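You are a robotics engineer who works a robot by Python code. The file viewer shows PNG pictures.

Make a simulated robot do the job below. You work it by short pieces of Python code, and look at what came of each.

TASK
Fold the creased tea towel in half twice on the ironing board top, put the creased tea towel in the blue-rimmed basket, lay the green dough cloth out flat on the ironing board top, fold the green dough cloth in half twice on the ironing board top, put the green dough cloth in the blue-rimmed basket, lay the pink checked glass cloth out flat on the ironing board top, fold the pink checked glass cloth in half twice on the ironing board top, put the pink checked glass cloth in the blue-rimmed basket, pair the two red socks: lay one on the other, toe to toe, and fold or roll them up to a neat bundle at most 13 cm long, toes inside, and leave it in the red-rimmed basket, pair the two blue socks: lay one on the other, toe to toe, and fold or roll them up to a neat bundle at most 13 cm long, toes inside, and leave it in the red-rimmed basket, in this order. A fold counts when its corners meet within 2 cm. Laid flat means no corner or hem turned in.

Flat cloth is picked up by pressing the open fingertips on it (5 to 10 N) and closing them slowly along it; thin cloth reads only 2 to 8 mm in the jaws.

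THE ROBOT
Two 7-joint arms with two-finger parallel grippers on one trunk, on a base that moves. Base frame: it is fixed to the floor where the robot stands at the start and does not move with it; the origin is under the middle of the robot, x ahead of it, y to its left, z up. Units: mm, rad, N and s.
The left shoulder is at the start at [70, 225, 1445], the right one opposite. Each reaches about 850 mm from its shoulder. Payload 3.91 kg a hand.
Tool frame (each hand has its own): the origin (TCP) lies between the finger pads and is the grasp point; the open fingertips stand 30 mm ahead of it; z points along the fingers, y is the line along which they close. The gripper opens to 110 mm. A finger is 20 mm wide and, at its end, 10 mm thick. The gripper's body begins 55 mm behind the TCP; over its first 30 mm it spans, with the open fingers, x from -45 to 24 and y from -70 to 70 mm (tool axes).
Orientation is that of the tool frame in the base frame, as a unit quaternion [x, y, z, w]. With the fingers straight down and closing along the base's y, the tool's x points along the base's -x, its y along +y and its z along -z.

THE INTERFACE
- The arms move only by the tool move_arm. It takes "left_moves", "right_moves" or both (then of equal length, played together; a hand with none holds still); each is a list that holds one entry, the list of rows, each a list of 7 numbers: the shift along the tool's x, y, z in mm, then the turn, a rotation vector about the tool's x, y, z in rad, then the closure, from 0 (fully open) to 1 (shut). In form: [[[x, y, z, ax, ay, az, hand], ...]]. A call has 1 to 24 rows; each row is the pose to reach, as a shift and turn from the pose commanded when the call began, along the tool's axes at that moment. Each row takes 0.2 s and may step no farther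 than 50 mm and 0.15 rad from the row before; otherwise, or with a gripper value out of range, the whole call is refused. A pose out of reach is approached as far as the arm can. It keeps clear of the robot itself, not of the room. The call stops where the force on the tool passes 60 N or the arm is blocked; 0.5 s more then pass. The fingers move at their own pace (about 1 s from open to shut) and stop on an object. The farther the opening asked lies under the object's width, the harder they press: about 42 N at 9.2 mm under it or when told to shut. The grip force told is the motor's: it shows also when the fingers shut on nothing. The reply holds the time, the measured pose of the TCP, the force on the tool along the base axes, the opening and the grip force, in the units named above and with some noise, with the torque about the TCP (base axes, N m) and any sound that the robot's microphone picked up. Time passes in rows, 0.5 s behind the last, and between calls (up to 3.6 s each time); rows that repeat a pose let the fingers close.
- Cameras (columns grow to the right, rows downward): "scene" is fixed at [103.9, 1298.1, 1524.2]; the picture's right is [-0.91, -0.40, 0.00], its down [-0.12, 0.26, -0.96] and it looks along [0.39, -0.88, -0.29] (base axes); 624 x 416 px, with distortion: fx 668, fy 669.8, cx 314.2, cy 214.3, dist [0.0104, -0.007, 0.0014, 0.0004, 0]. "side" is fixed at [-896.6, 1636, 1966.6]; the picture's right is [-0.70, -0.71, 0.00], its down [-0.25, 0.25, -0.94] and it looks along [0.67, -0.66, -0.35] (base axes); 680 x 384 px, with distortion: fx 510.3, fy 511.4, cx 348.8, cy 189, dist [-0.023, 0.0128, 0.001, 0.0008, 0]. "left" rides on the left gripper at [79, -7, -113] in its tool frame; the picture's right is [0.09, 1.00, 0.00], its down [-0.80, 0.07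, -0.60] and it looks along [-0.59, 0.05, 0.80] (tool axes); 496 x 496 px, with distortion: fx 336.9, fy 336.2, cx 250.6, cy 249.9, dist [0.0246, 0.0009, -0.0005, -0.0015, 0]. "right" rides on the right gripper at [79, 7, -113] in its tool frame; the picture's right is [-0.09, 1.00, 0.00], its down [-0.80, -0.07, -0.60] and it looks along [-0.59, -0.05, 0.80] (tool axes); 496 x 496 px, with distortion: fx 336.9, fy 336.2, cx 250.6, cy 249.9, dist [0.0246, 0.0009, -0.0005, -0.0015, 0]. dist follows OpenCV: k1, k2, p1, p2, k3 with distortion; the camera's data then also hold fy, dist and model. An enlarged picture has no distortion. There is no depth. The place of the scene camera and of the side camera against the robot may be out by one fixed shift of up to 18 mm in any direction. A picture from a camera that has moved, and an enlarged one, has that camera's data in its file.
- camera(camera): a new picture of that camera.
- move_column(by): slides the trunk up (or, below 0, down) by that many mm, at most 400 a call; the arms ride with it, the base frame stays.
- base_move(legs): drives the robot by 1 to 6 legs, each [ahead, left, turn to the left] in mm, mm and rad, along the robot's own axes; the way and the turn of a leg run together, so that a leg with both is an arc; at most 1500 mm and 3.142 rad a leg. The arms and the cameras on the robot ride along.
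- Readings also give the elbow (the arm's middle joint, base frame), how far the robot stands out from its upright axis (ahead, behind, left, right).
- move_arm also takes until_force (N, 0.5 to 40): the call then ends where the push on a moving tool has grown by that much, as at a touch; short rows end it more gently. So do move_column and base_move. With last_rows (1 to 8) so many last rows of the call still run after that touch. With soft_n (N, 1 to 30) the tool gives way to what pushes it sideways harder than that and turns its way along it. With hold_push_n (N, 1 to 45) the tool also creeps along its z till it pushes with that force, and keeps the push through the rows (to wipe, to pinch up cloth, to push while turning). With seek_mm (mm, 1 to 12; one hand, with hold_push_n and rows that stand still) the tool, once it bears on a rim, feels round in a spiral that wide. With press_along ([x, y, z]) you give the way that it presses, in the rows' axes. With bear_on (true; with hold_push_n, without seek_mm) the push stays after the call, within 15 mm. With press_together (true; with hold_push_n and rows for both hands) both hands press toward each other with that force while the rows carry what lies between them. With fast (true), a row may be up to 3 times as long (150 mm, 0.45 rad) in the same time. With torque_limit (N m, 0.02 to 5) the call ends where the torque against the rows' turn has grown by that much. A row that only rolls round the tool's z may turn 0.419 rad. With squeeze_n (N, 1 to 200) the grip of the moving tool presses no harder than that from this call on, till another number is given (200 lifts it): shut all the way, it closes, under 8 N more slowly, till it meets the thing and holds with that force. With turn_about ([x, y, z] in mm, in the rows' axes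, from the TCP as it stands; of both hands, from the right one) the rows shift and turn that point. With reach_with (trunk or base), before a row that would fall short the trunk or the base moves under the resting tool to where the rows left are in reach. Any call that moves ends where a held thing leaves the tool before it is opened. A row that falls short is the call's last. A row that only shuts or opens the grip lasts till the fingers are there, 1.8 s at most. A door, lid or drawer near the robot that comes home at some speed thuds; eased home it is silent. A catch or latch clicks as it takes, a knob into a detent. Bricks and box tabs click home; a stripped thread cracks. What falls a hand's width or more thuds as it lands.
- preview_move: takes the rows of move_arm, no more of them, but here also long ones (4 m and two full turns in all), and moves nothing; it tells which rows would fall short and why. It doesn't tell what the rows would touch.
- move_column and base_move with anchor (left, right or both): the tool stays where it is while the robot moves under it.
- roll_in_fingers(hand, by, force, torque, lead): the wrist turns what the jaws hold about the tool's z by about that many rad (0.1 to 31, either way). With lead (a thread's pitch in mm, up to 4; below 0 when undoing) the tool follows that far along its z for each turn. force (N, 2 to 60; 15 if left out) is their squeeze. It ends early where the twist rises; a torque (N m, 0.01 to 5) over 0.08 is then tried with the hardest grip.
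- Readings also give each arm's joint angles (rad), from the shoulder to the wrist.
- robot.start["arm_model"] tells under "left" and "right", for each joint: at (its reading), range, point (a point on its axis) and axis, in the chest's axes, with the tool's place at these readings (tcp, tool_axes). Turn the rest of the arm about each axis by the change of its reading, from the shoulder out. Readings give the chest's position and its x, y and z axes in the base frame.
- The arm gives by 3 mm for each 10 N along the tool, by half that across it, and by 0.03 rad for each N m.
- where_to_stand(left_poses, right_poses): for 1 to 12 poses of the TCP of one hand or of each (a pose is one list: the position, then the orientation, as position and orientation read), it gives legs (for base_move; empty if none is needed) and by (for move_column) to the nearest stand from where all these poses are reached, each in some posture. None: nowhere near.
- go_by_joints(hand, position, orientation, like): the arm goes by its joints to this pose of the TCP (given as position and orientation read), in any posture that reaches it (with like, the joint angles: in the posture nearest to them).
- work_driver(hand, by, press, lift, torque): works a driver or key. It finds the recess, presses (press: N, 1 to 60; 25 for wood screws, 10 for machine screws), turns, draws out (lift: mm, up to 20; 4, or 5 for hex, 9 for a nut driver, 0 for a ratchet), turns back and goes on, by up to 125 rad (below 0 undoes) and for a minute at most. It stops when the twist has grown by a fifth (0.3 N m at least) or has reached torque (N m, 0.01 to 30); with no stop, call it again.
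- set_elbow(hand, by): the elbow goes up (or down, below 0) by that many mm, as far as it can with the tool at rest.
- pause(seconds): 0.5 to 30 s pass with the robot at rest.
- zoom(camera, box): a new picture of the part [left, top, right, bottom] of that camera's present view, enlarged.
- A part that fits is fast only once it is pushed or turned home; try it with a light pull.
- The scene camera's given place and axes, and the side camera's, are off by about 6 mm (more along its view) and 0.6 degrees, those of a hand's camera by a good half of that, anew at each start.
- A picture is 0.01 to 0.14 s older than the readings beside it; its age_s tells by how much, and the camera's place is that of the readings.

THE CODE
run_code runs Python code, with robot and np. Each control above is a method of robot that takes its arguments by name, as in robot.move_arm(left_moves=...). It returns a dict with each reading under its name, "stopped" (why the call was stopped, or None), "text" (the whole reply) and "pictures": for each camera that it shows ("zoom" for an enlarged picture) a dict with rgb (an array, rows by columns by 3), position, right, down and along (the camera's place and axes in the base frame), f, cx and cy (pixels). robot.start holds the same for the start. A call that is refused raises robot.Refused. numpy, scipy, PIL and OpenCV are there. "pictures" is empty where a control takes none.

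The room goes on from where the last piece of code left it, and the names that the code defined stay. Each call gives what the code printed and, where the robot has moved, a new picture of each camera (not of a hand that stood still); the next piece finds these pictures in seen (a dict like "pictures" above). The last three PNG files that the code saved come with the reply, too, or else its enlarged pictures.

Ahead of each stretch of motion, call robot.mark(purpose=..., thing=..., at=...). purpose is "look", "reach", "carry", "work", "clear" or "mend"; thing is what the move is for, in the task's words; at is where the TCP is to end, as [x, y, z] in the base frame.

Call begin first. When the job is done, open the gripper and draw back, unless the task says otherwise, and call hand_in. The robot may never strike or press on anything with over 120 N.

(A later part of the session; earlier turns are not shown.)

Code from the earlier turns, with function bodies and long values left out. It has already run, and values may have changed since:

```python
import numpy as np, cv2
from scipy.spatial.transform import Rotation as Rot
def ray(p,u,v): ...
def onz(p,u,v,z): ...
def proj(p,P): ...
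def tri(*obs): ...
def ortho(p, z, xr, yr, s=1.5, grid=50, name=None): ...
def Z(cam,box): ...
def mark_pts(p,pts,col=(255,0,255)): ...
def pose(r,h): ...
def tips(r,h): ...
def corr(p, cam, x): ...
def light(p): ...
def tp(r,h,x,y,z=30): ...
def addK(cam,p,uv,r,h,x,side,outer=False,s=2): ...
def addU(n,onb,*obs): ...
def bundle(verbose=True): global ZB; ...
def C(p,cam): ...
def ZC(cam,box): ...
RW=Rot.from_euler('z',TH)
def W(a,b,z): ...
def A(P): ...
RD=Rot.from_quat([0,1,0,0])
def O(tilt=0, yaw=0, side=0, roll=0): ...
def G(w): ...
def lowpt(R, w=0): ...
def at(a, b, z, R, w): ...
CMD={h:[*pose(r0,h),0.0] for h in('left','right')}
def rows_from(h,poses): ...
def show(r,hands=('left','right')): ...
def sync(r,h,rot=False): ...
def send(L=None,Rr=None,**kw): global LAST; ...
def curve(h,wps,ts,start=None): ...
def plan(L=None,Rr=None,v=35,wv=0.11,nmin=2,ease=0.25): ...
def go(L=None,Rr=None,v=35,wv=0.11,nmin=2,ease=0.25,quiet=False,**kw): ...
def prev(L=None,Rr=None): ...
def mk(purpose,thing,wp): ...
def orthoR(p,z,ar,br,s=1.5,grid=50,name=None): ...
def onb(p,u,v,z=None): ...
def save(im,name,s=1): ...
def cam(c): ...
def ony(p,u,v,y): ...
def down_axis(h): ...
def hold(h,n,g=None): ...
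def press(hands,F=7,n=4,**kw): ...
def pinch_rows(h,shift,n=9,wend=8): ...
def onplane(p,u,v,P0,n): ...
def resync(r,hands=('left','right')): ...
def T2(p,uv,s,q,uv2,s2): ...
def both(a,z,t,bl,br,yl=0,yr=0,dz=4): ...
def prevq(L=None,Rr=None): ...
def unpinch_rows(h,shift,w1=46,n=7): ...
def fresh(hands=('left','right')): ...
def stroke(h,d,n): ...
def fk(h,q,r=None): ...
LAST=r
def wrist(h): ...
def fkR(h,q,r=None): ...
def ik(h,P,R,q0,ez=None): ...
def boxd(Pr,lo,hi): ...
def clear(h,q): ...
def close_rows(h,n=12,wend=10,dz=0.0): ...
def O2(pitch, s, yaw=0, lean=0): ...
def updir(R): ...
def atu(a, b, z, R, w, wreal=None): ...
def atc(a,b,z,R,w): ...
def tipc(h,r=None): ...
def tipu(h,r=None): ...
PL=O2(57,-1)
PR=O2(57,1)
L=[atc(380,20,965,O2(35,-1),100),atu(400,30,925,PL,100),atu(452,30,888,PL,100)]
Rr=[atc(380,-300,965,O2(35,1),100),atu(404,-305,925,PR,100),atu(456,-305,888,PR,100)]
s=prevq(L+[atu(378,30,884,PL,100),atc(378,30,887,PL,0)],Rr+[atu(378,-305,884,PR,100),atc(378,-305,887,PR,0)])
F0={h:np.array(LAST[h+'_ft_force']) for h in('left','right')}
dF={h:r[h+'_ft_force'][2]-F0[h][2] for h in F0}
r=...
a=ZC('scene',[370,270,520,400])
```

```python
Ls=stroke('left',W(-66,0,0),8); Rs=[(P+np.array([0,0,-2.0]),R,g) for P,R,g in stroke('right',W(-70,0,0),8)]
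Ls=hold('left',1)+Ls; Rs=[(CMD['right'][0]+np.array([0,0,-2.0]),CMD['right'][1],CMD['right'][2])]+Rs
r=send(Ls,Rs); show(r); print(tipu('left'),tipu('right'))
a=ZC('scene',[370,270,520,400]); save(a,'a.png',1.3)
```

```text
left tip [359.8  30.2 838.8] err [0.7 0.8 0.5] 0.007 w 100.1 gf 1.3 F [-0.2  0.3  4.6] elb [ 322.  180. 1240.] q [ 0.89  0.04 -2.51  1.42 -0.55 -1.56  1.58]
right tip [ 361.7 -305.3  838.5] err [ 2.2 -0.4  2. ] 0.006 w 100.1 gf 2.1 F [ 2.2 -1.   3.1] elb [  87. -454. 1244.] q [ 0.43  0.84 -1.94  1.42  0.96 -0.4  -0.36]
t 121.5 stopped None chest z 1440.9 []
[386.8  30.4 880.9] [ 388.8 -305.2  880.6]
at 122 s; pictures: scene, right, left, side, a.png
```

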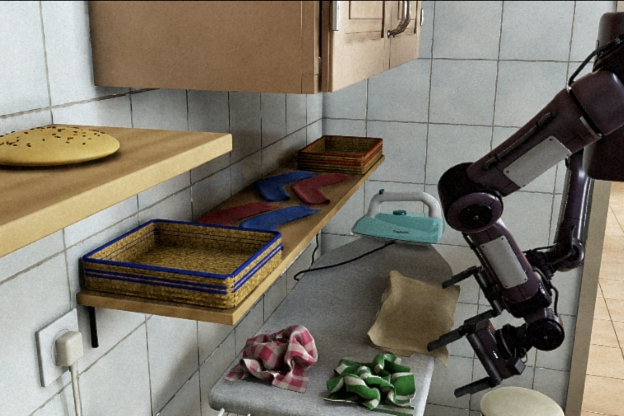

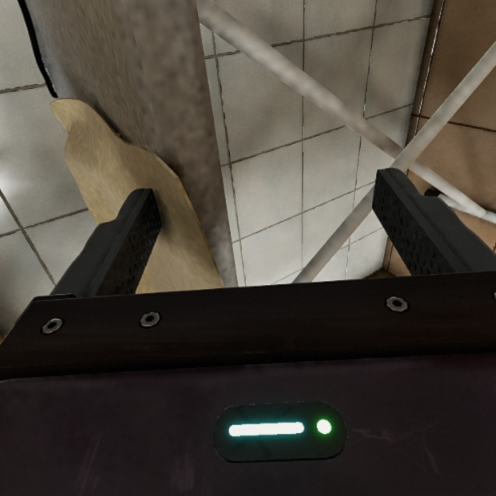

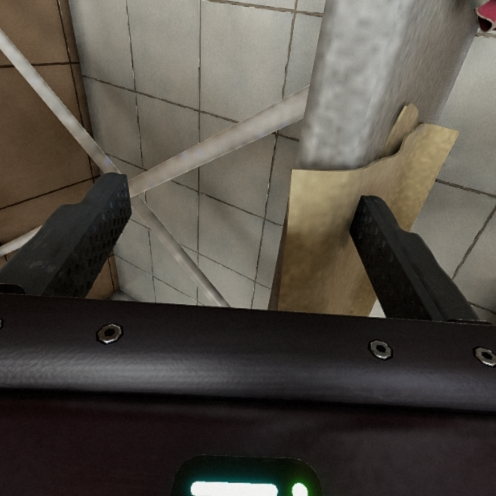

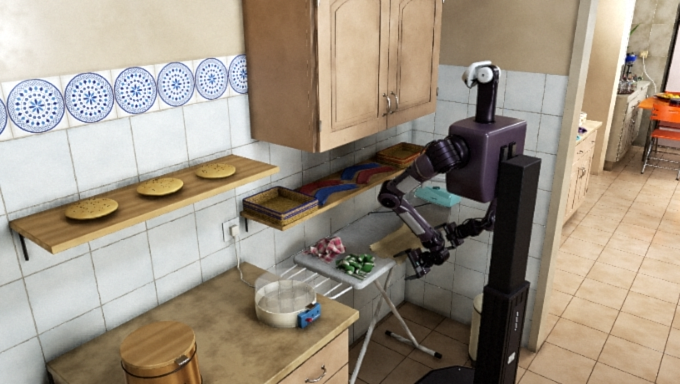

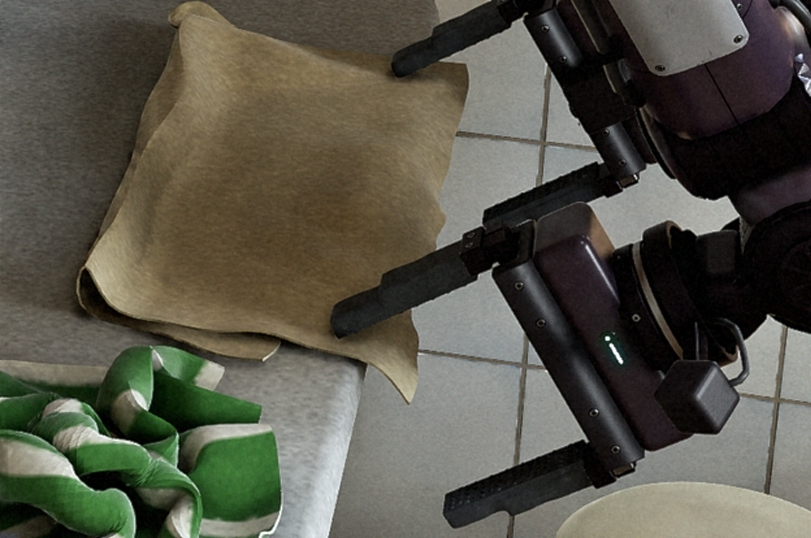

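```python
def scoop_rows(a,b,z,R,w0,n=7):
    out=[atu(a,b,z,R,w0)]
    for w in np.linspace(w0,0,n+1)[1:]: out.append(atu(a,b,z,R,w))
    return out+[out[-1]]
CMD['left'][0]=CMD['left'][0]; 
Ls=scoop_rows(379,30,887,PL,100); Rs=scoop_rows(379,-305,887,PR,100)
mk('mend','creased tea towel: grip its top edge flat',Ls[-1])
r=send(Ls,Rs); show(r)
a=ZC('scene',[370,270,520,400]); save(a,'a.png',1.1)
for p1,ln in((10,10),(30,15),(0,20)):
    L=[atc(365,30,1000,O2((57+p1)/2,-1,0,ln/2),0),atc(340,30,1155,O2(p1,-1,0,ln),0),atc(335,30,1085,O2(p1,-1,0,ln),0),atc(520,30,1005,O2(10,-1),0),atc(403,30,897,PL,0)]
    Rr=[atc(365,-305,1000,O2((57+p1)/2,1,0,ln/2),0),atc(340,-305,1155,O2(p1,1,0,ln),0),atc(335,-305,1085,O2(p1,1,0,ln),0),atc(520,-305,1005,O2(10,1),0),atc(403,-305,897,PR,0)]
    print(p1,ln,prevq(L,Rr))
```

```text
left tip [378.8  30.2 887.9] err [-0.3  0.2  0.8] 0.006 w 2.2 gf 42.0 F [1.4 0.6 4.1] elb [ 347.  208. 1267.] q [ 1.    0.15 -2.41  1.62 -0.61 -1.6   1.52]
right tip [ 377.2 -304.7  886.8] err [-1.7  0.4 -0. ] 0.008 w 17.8 gf 41.8 F [-5.7 -0.3 -3.6] elb [  89. -479. 1277.] q [ 0.52  0.96 -1.95  1.64  0.91 -0.47 -0.42]
t 123.7 stopped None chest z 1441.0 []
10 10 ok
30 15 left hand row 2, 3 (row 2: joint 4, 5 at its end (1 is at the shoulder); short by 42.0 mm and 0.07 rad
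0 20 ok
at 124 s; pictures: scene, right, left, side, a.png
```

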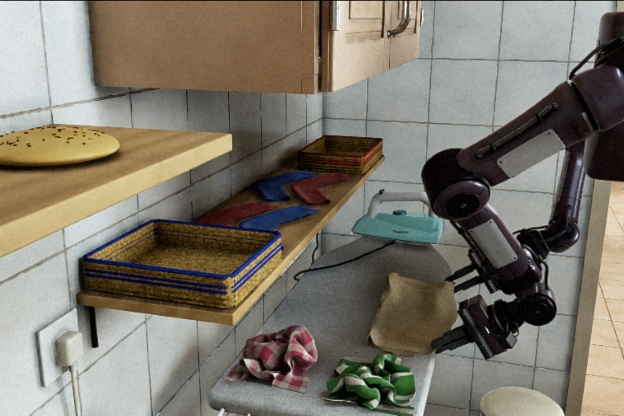

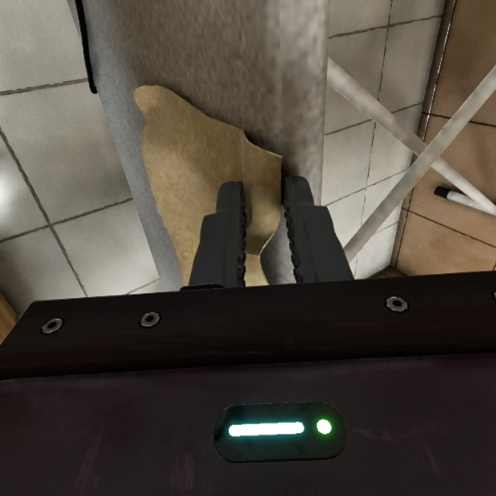

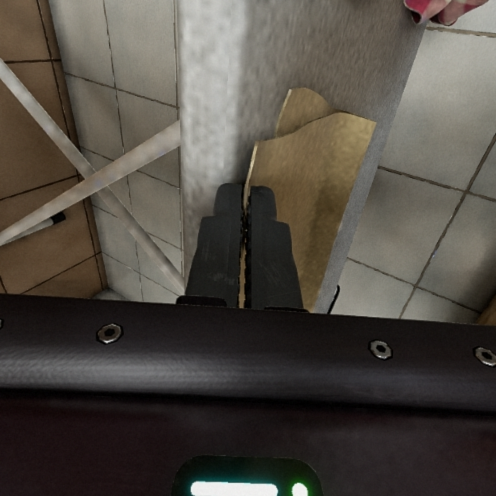

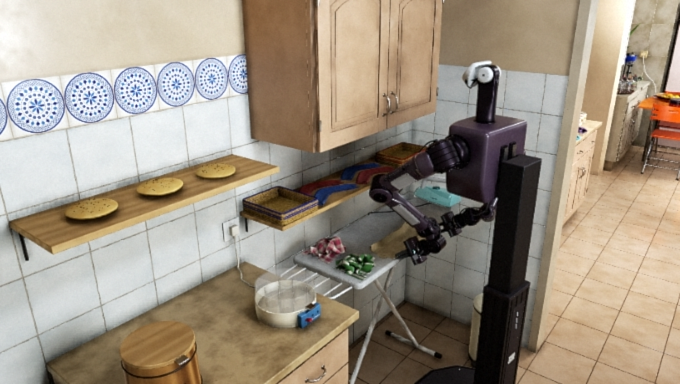

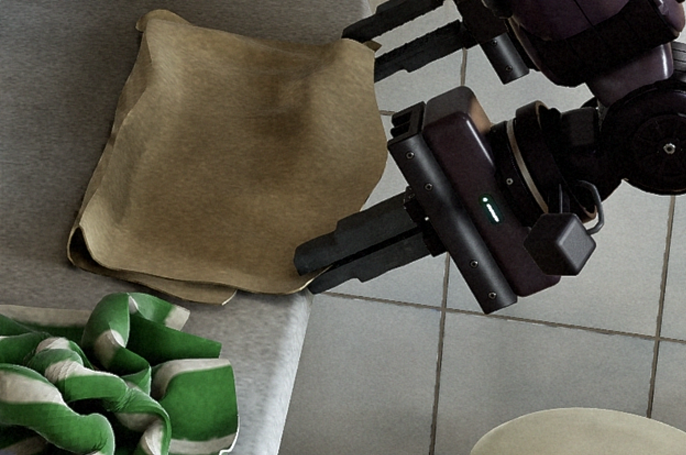

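```python
p2=ZC('right',[190,110,370,290]); p3=ZC('scene',[425,262,490,312])
save(np.hstack([p2['rgb'][:414],p3['rgb']]),'b.png')
```

```text
at 124 s; pictures: b.png
```

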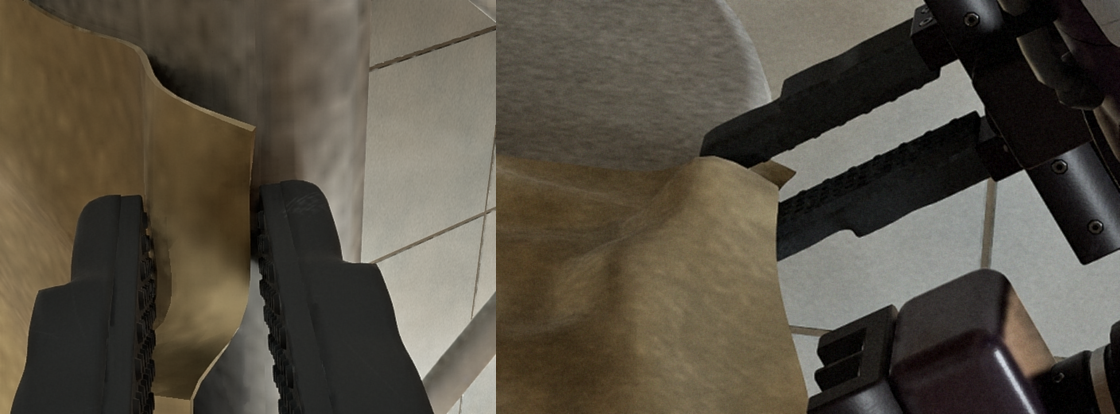

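```python
fresh(['right'])
PR2=O2(88,1)
mk('mend','creased tea towel: regrip its top edge',atc(371,-305,889,PR2,0))
r=go(None,[atc(372,-305,893,O2(70,1),30),atc(367,-305,892,PR2,30)],wv=0.1)
Rs=[atc(367,-305,892-i*0.5,PR2,w) for i,w in enumerate((22,14,0,0,0),1)]
r=send(None,Rs); show(r,['right'])
p2=ZC('right',[190,110,370,290]); p3=ZC('scene',[425,262,490,312])
save(np.hstack([p2['rgb'][:414],p3['rgb']]),'b.png')
```

```text
right tip [ 368.9 -305.   892.6] err [ 1.9 -0.   0.5] 0.005 w 29.7 gf 0.1 F [-0.7 -2.  -0.4] elb [  51. -376. 1178.] q [ 0.14  0.55 -1.71  0.89  1.47 -0.   -0.32]
t 125.7 stopped None chest z 1441.5 []
right tip [ 368.6 -304.8  890.3] err [1.6 0.1 0.8] 0.004 w 2.0 gf 42.5 F [-0.3 -1.9 -0.5] elb [  31. -374. 1176.] q [ 0.05  0.56 -1.5   0.93  1.38  0.14 -0.39]
t 128.6 stopped None chest z 1440.3 []
at 129 s; pictures: scene, right, side, b.png
```

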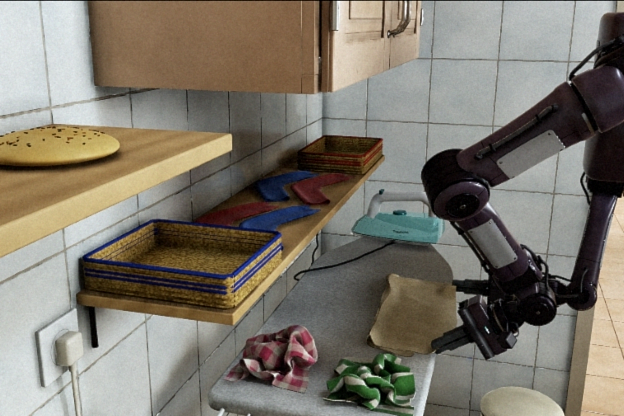

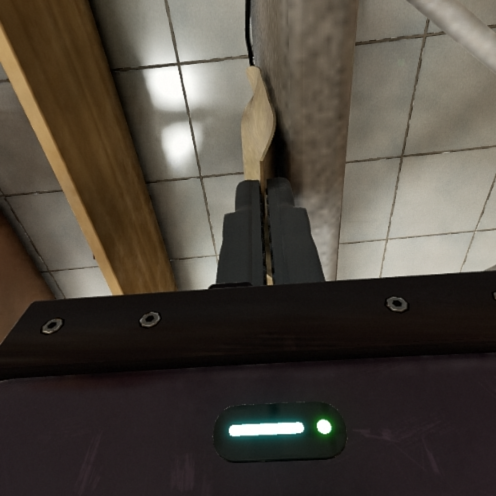

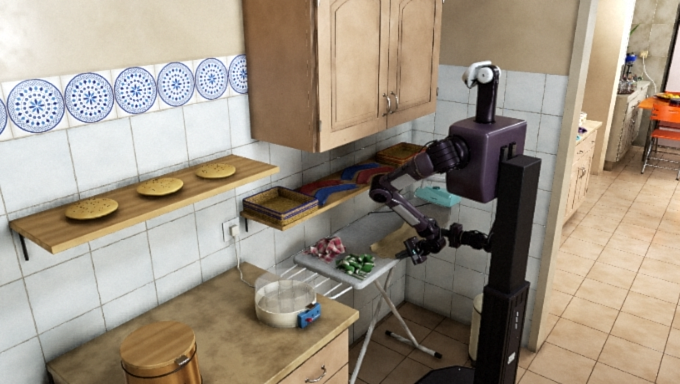

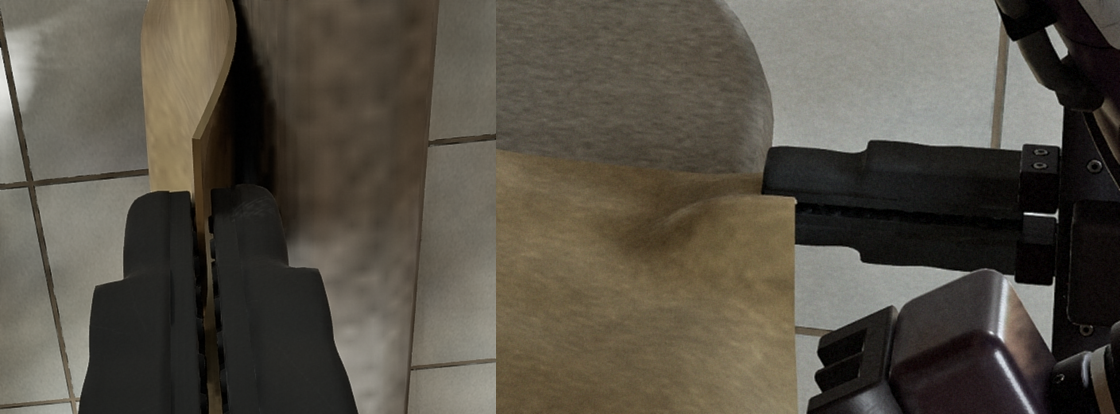

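```python
fresh()
bl,br=32,-308
def pair(a,z,p,ln=0,bl_=None,br_=None,w=0,da=0):
    return atc(a,bl if bl_ is None else bl_,z,O2(p,-1,0,ln),w),atc(a+da,br if br_ is None else br_,z,O2(p,1,0,ln),w)
def pairs(pts):
    q=[pair(*p) for p in pts]; return [x[0] for x in q],[x[1] for x in q]
L,Rr=pairs([(375,960,45,0),(370,1080,15,6),(345,1185,5,10),(338,1100,5,10)])
L2,R2=pairs([(420,1060,5,5),(520,1020,5,0),(470,975,30,0),(385,897,60,0)])
s=prevq(L+L2,Rr+R2); print(s)
if s=='ok':
    mk('work','creased tea towel: hang it before the rim',L[-1])
    r=go(L,Rr,v=25)
    save(ZC('side',[370,180,490,300]),'b.png',1.2)
```

```text
left hand row 3, 4 (row 3: the arm would meet the robot's body; short by 70.0 mm and 0.122 rad
at 129 s; pictures: scene, side
```

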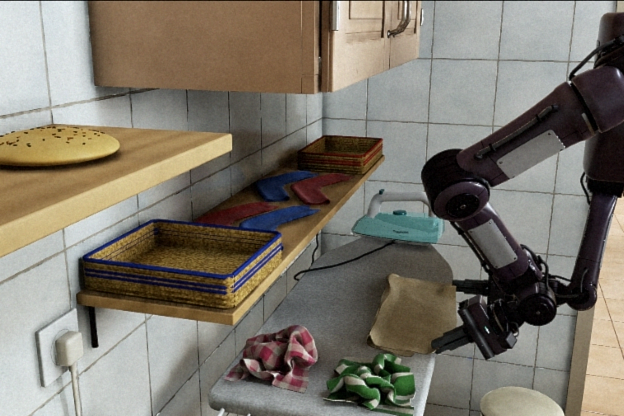

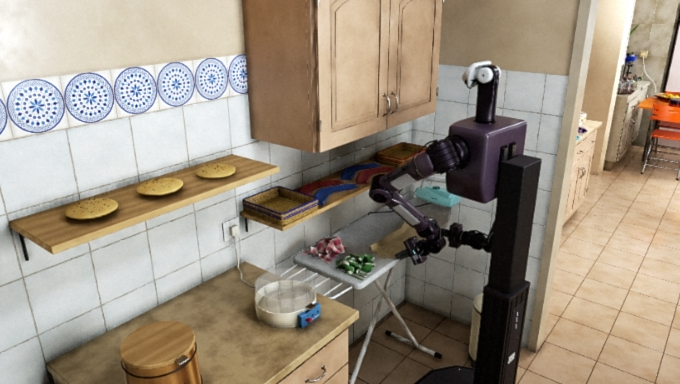

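```python
mk('work','creased tea towel: square up to the board',CMD['left'][0])
r=robot.base_move(legs=[[-24,-112,0.144]],anchor='both'); LAST=r; show(r); print(r['robot x, y, heading'])
for h in('left','right'): CMD[h][0],CMD[h][1]=pose(r,h)
s=prevq(L+L2,Rr+R2); print(s)
if s=='ok':
    mk('work','creased tea towel: hang it before the rim',L[-1])
    r=go(L,Rr,v=25)
    save(ZC('side',[370,180,490,300]),'b.png',1.2)
```

```text
left tip [379.1  30.6 887.5] err [ 0.3  0.3 -0.2] 0.005 w 2.2 gf 41.7 F [-1.2 -0.1  5.2] elb [ 337.  176. 1292.] q [ 1.11  0.12 -2.56  1.65 -0.57 -1.53  1.6 ]
right tip [ 368.9 -305.   889.7] err [ 0.4 -0.2 -0.6] 0.004 w 2.0 gf 41.4 F [-0.5 -1.2 -1.1] elb [  36. -399. 1168.] q [ 0.04  0.5  -1.49  0.94  1.4   0.1  -0.46]
t 130.6 stopped None chest z 1440.3 ['cut short: leg 1']
[-6.3, -44.1, 0.061]
ok
left tip [ 338.7   42.1 1098.2] err [ 0.5  0.3 -0. ] 0.005 w 2.2 gf 41.8 F [ 0.7 -0.9  1.7] elb [ 310.  360. 1466.] q [ 1.73  0.81 -1.95  2.33 -1.13 -0.19  1.54]
right tip [ 339.  -317.6 1098.1] err [ 0.7  0.2 -0.1] 0.003 w 2.0 gf 41.9 F [-2.4  0.9  0.5] elb [ 114. -563. 1431.] q [ 1.51  1.29 -1.7   2.23 -1.24 -0.08  0.82]
t 135.6 stopped None chest z 1439.3 []
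at 136 s; pictures: scene, right, left, side, b.png
```

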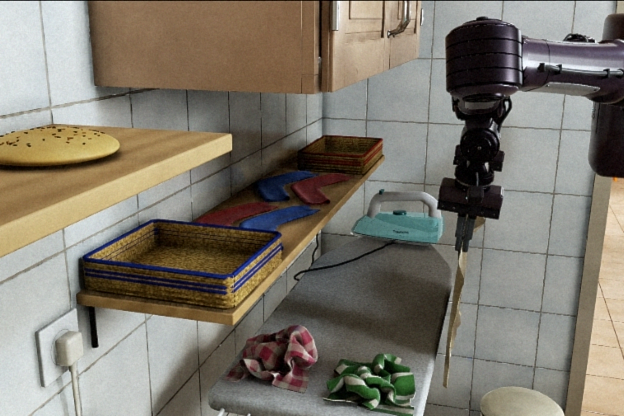

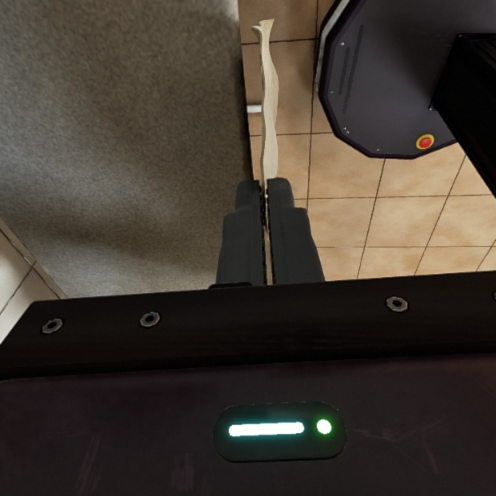

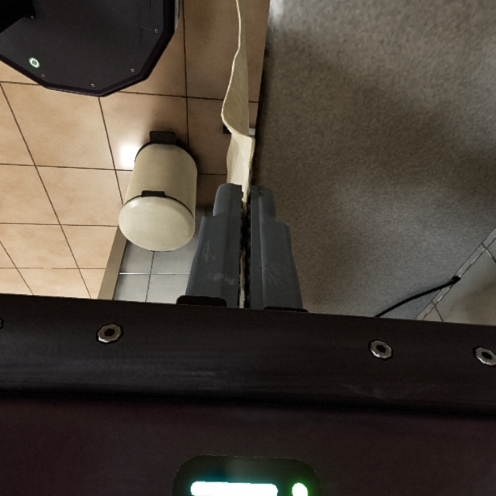

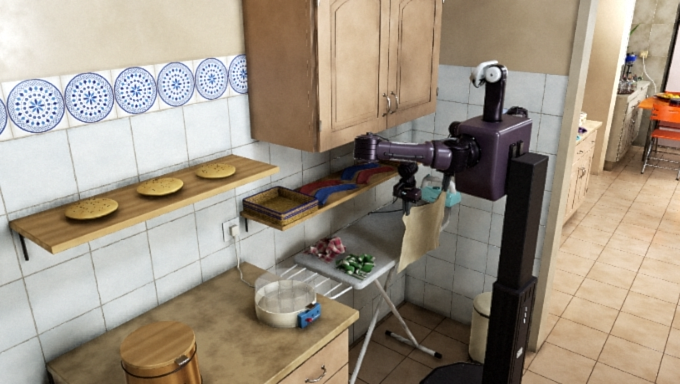

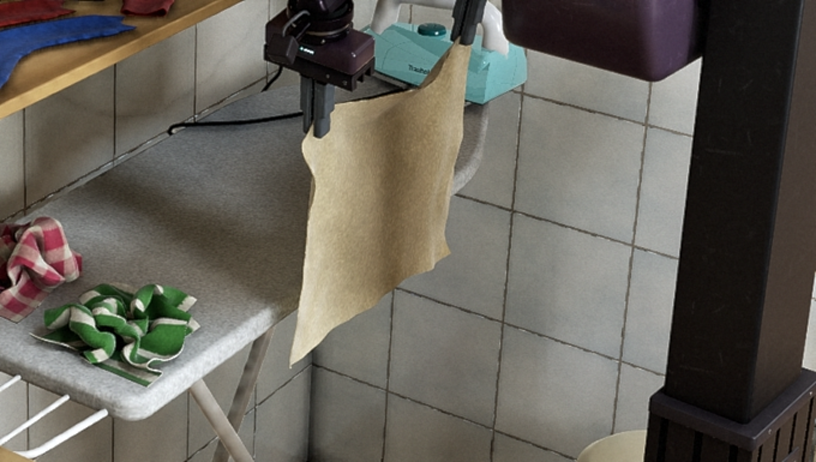

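```python
def pathcheck(h,wps,step=3):
    l,r_=plan(wps if h=='left' else None,wps if h=='right' else None,v=40,wv=0.13); ps=l or r_
    q=np.array(LAST[h+'_joint angles']); worst={'shelf':999,'cup':999}; em=0
    for P,R,g in ps[::step]+[ps[-1]]:
        q,e=ik(h,P,R,q); c=clear(h,q); em=max(em,e)
        for k_ in worst: worst[k_]=min(worst[k_],c[k_])
    return worst,round(em,1),q.round(2),A(fkR(h,q)[0][3]).round()
print(pathcheck('left',L2)); print(pathcheck('right',R2))
p=ZC('side',[385,185,465,280]); 
q=dict(p)
# view of the hanging plane a=340: up = z, left = +b
def face(p,a0,br_,zr,s=2):
    H=int((zr[1]-zr[0])*s); Wd=int((br_[1]-br_[0])*s)
    Zs=zr[1]-(np.arange(H)+.5)/s; Bs=br_[1]-(np.arange(Wd)+.5)/s
    ZZ,BB=np.meshgrid(Zs,Bs,indexing='ij')
    uv=proj(p,RW.apply(np.stack([np.full(ZZ.size,a0),BB.ravel(),ZZ.ravel()],1))).astype(np.float32)
    im=cv2.remap(np.ascontiguousarray(p['rgb']),uv[:,0].reshape(H,Wd),uv[:,1].reshape(H,Wd),cv2.INTER_CUBIC); ov=im.copy()
    for z in range(int(np.ceil(zr[0]/50))*50,zr[1],50):
        y=int((zr[1]-z)*s); cv2.line(ov,(0,y),(Wd,y),(0,255,255),1); [cv2.putText(m,str(z),(2,y-2),0,0.4,(255,255,0),1) for m in(im,ov)]
    for b in range(int(np.ceil(br_[0]/50))*50,br_[1],50):
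        x=int((br_[1]-b)*s); cv2.line(ov,(x,0),(x,H),(0,255,255),1); [cv2.putText(m,str(b),(x+2,12),0,0.4,(255,255,0),1) for m in(im,ov)]
    return cv2.addWeighted(im,0.75,ov,0.25,0)
save(face(p,345,(-400,110),(760,1150),1.7),'a.png')
p1=ZC('right',[225,0,305,80]); p2=ZC('left',[185,80,305,200]); save(np.hstack([p1['rgb'],p2['rgb']]),'b.png',0.8)
```

```text
({'shelf': 45, 'cup': 55}, 0.0, array([ 1.12,  0.12, -2.57,  1.66, -0.55, -1.57,  1.59]), array([ 338.,  177., 1293.]))
({'shelf': 45, 'cup': 61}, 0.0, array([ 0.77,  0.8 , -2.35,  1.61,  1.15, -0.68, -0.33]), array([ 161., -491., 1272.]))
at 139 s; pictures: a.png, b.png
```

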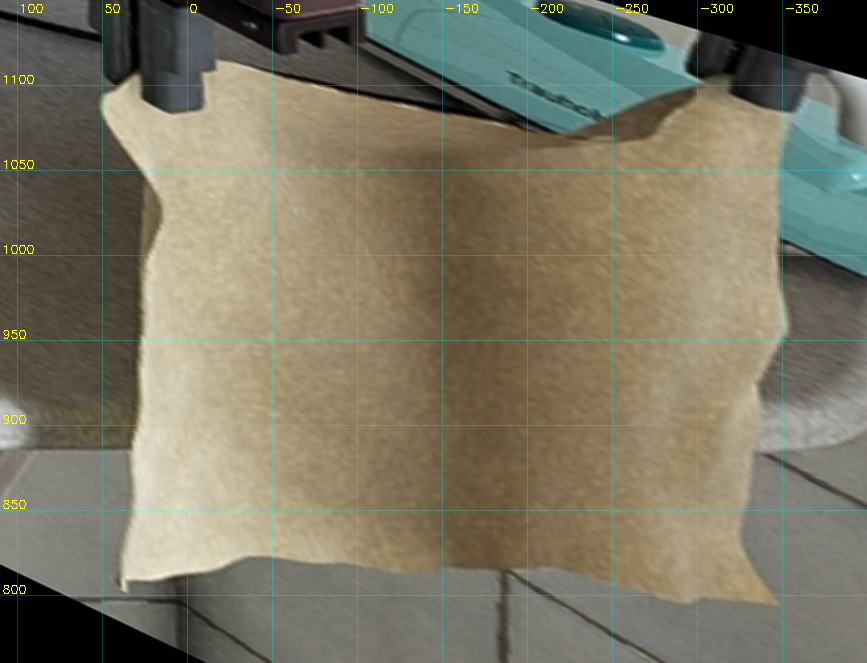

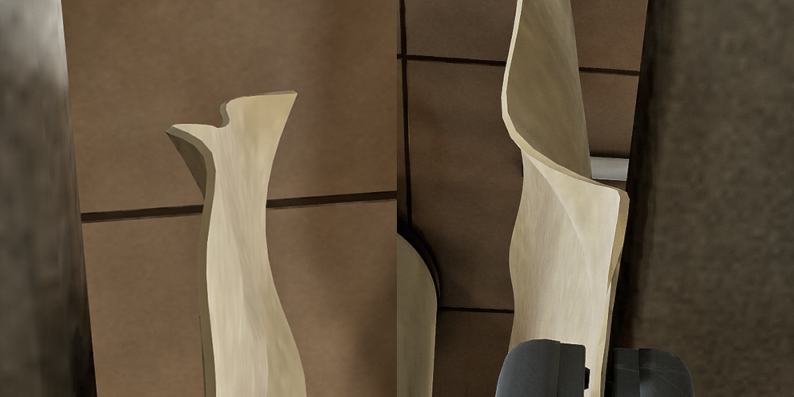

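```python
bl,br=35,-312
L,Rr=pairs([(400,1060,5,7),(470,1040,8,3),(515,1045,10,0)])
mk('work','creased tea towel: lay the lower half',L[-1])
r=go(L,Rr,v=18)
a=ZC('scene',[350,260,480,380]); save(a,'a.png',1.3)
orthoR(a,880,(330,560),(-420,120),s=1.7,name='c.png');
```

```text
left tip [ 514.9   35.6 1045.4] err [-0.   0.8  0.4] 0.006 w 2.2 gf 42.3 F [-0.4 -0.6  2. ] elb [ 357.  281. 1451.] q [ 1.62  0.51 -2.    1.64 -1.1  -0.15  1.22]
right tip [ 515.1 -311.3 1045.6] err [0.2 0.8 0.6] 0.003 w 2.0 gf 42.2 F [-0.2  1.5 -1.9] elb [ 247. -486. 1416.] q [ 1.46  0.76 -1.76  1.55 -1.16 -0.19  0.67]
t 141.7 stopped None chest z 1444.6 []
at 142 s; pictures: scene, right, left, side, a.png, c.png
```

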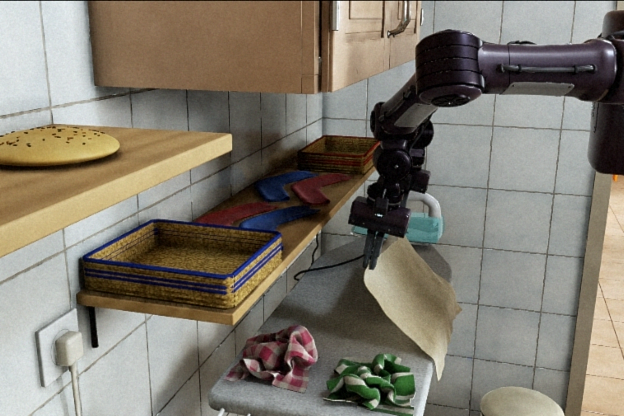

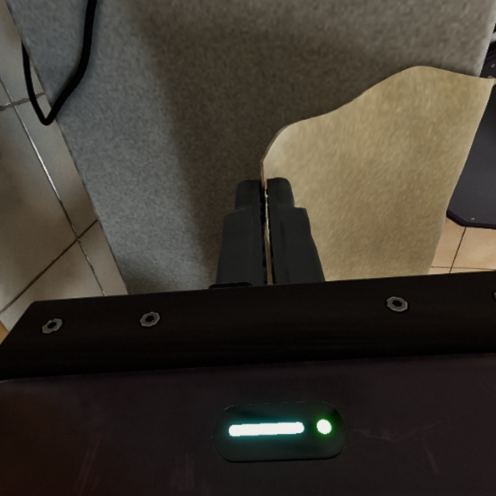

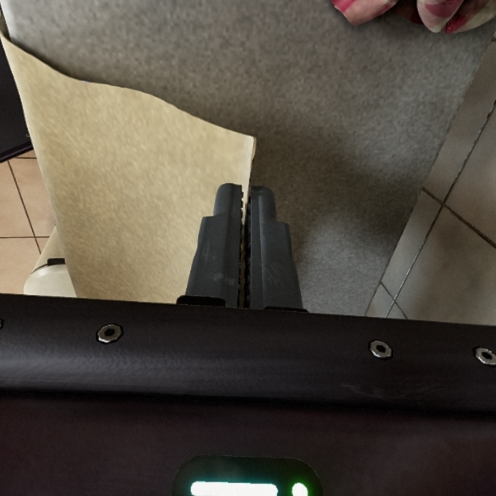

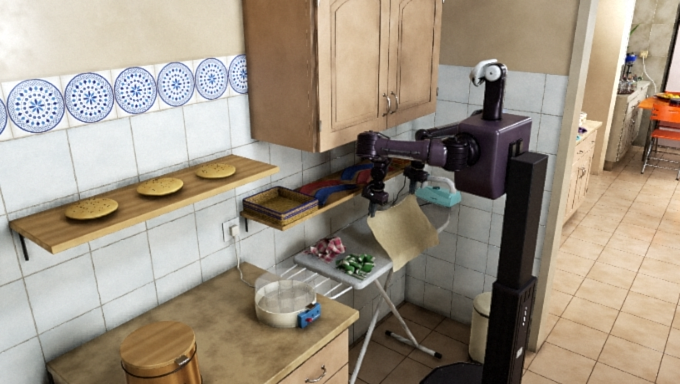

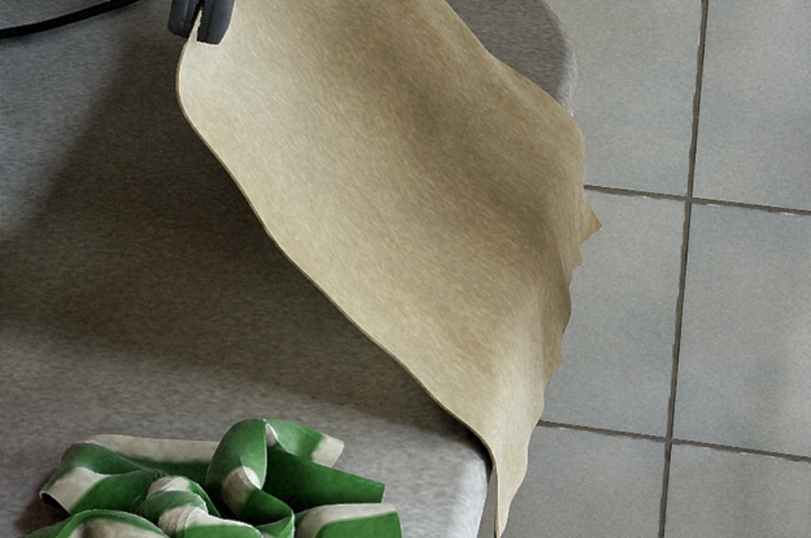

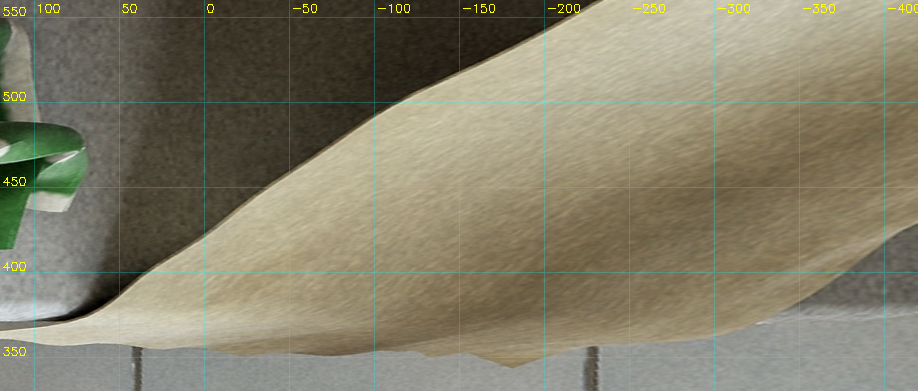

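```python
L,Rr=pairs([(555,1000,24,0),(600,945,38,0)]); Rr[-1]=pair(606,945,38)[1]
print(pathcheck('left',L),pathcheck('right',Rr))
mk('work','creased tea towel: lay the lower half',L[-1])
r=go(L,Rr,v=15)
a=ZC('scene',[310,260,480,380]); save(a,'a.png',1.3)
orthoR(a,878,(330,560),(-420,120),s=1.7,name='c.png');
```

```text
({'shelf': 35, 'cup': 55}, 0.0, array([ 1.41,  0.37, -2.26,  1.4 , -0.51, -0.63,  1.06]), array([ 364.,  242., 1387.])) ({'shelf': 33, 'cup': 72}, 0.0, array([ 1.21,  0.68, -1.94,  1.33, -0.31, -0.45,  0.39]), array([ 249., -468., 1352.]))
left tip [600.1  35.6 944.9] err [ 0.   0.6 -0.1] 0.002 w 2.2 gf 42.2 F [-0.2 -0.4  2.7] elb [ 356.  258. 1376.] q [ 1.36  0.42 -2.17  1.42 -0.51 -0.68  0.97]
right tip [ 605.7 -311.3  944.8] err [-0.3  0.8 -0.1] 0.004 w 2.0 gf 42.2 F [-1.4 -0.2 -1.6] elb [ 241. -471. 1348.] q [ 1.18  0.7  -1.89  1.35 -0.32 -0.47  0.35]
t 144.7 stopped None chest z 1444.9 []
at 145 s; pictures: scene, right, left, side, a.png, c.png
```

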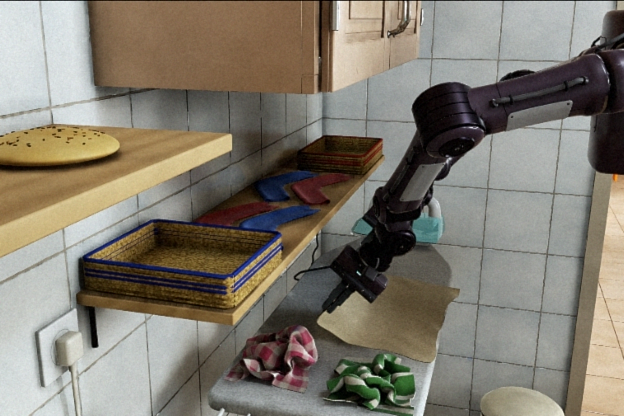

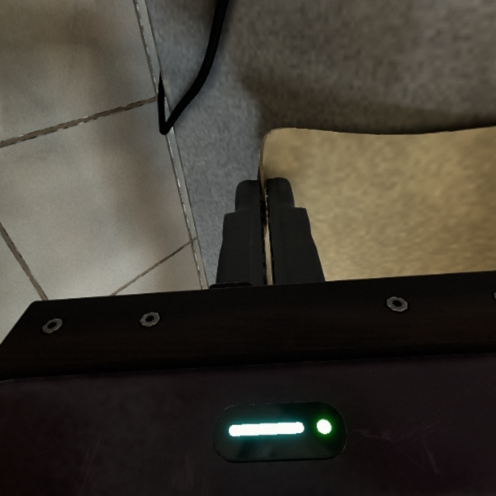

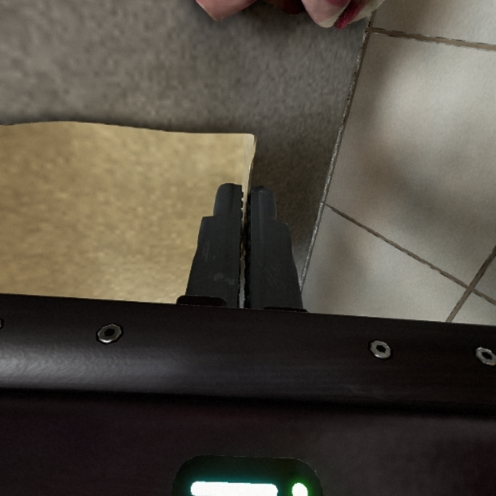

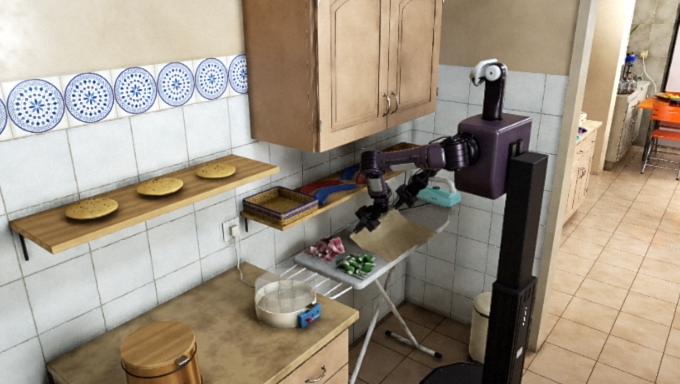

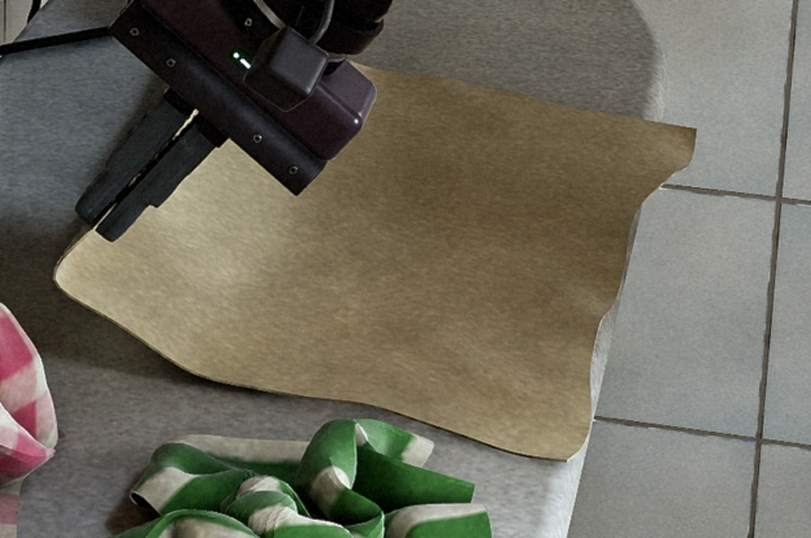

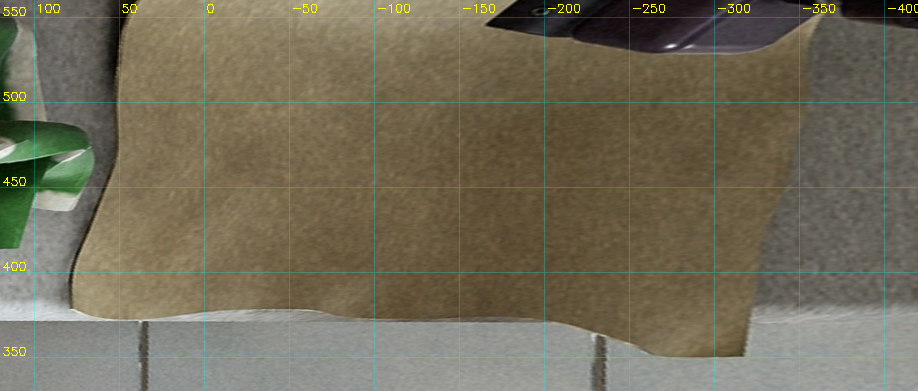

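```python
L,Rr=pairs([(520,1030,20,0),(410,1140,8,6),(345,1188,5,10),(338,1110,5,10),(400,1062,5,7),(480,1030,10,3),(545,995,24,0),(578,945,38,0)])
Rr[-2]=pair(560,1000,24)[1]; Rr[-1]=pair(610,945,38)[1]
s=prevq(L,Rr); print(s)
if s=='ok':
    mk('mend','creased tea towel: lay the lower half with its edge over the rim',L[-1])
    r=go(L[:4],Rr[:4],v=26,quiet=True)
    r=go(L[4:],Rr[4:],v=19)
    a=ZC('scene',[310,260,480,380]); save(a,'a.png',1.2)
    orthoR(a,878,(330,560),(-420,120),s=1.7,name='c.png');
```

```text
ok
left tip [577.9  35.3 945.6] err [-0.1  0.4  0.6] 0.005 w 2.2 gf 41.6 F [ 0.6 -0.4  2.6] elb [ 355.  262. 1381.] q [ 1.38  0.43 -2.2   1.5  -0.51 -0.73  1.03]
right tip [ 610.2 -311.2  945.2] err [0.3 0.8 0.3] 0.003 w 2.0 gf 41.8 F [-1.4  0.2 -1.5] elb [ 257. -461. 1368.] q [ 1.29  0.65 -2.07  1.33 -0.3  -0.43  0.48]
t 154.0 stopped None chest z 1444.9 []
at 154 s; pictures: scene, right, left, side, a.png, c.png
```

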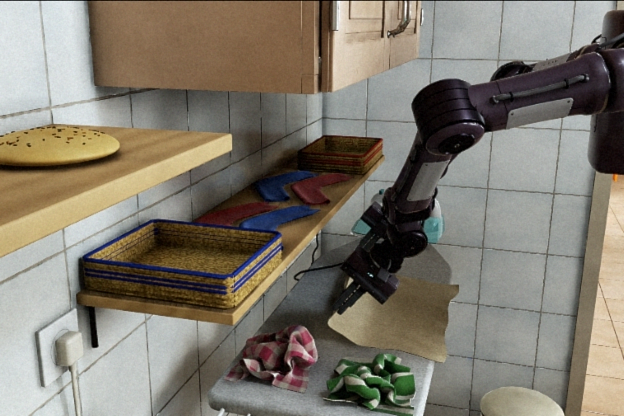

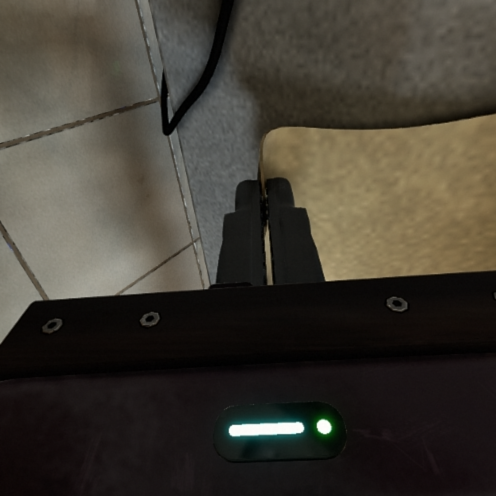

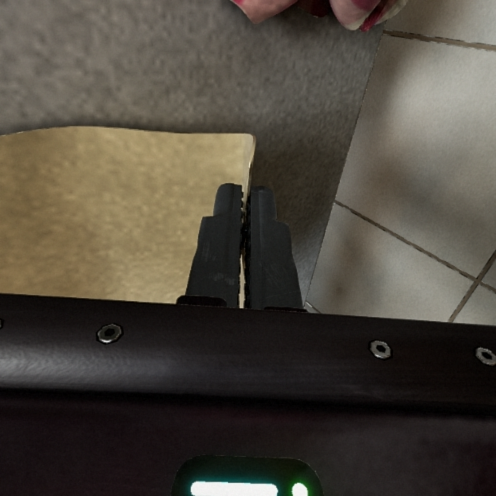

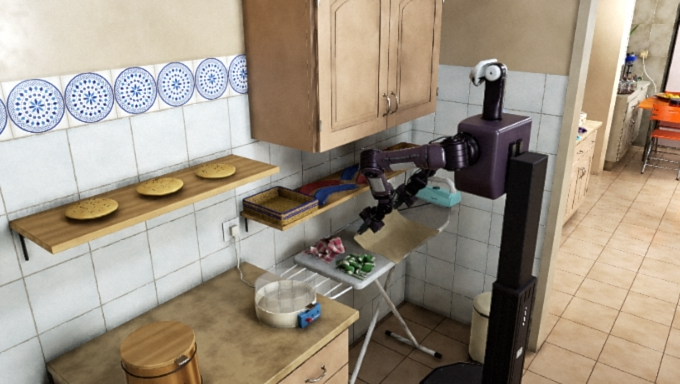

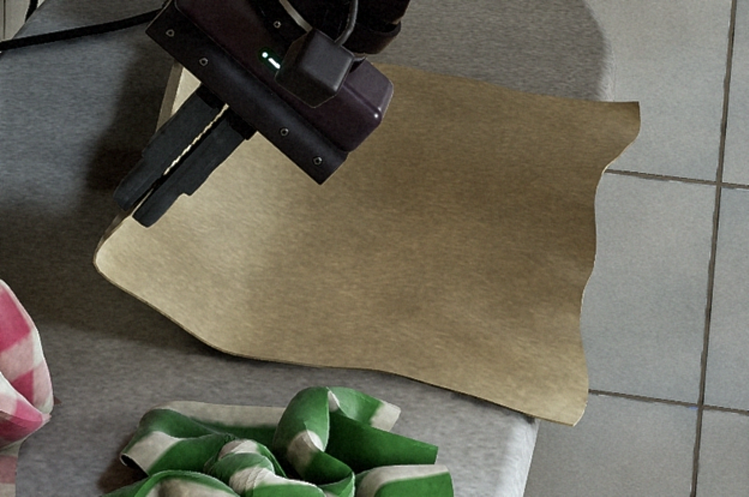

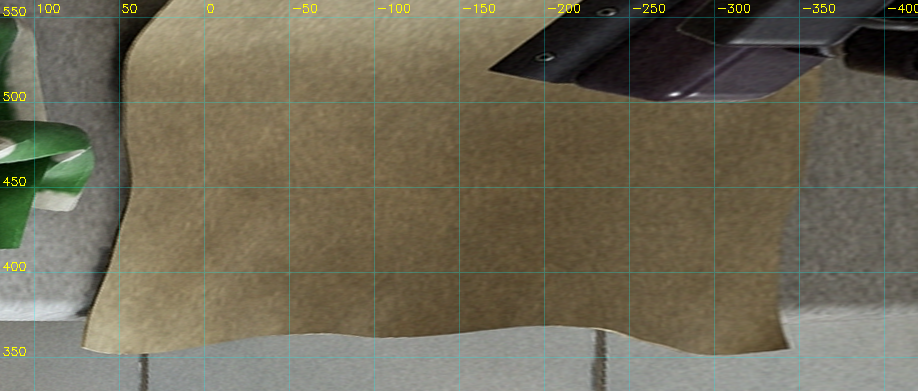

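```python
bl,br=38,-313
L,Rr=pairs([(520,972,45,0),(440,942,58,0),(376,894,70,0)])
Rr[0]=pair(535,972,45)[1]; Rr[1]=pair(445,942,62)[1]; Rr[2]=pair(374,894,82)[1]
s=prevq(L,Rr); print(s)
if s=='ok':
    mk('work','creased tea towel: first fold',L[-1])
    r=go(L,Rr,v=15)
    a=ZC('scene',[350,260,490,380]); save(a,'a.png',1.3)
    orthoR(a,882,(330,560),(-420,120),s=1.7,name='c.png');
```

```text
ok
left tip [376.3  38.1 894.1] err [0.3 0.1 0.1] 0.004 w 2.2 gf 42.0 F [-0.4  0.2  2.4] elb [ 312.  164. 1260.] q [ 0.96  0.07 -2.58  1.49 -0.71 -1.76  1.78]
right tip [ 374.1 -313.1  894. ] err [ 0.1 -0.2  0.1] 0.006 w 2.0 gf 42.3 F [-0.1  0.2  0.3] elb [  67. -435. 1194.] q [ 0.2   0.62 -1.77  1.11  1.4  -0.16 -0.46]
t 159.5 stopped None chest z 1445.1 []
at 160 s; pictures: scene, right, left, side, a.png, c.png
```

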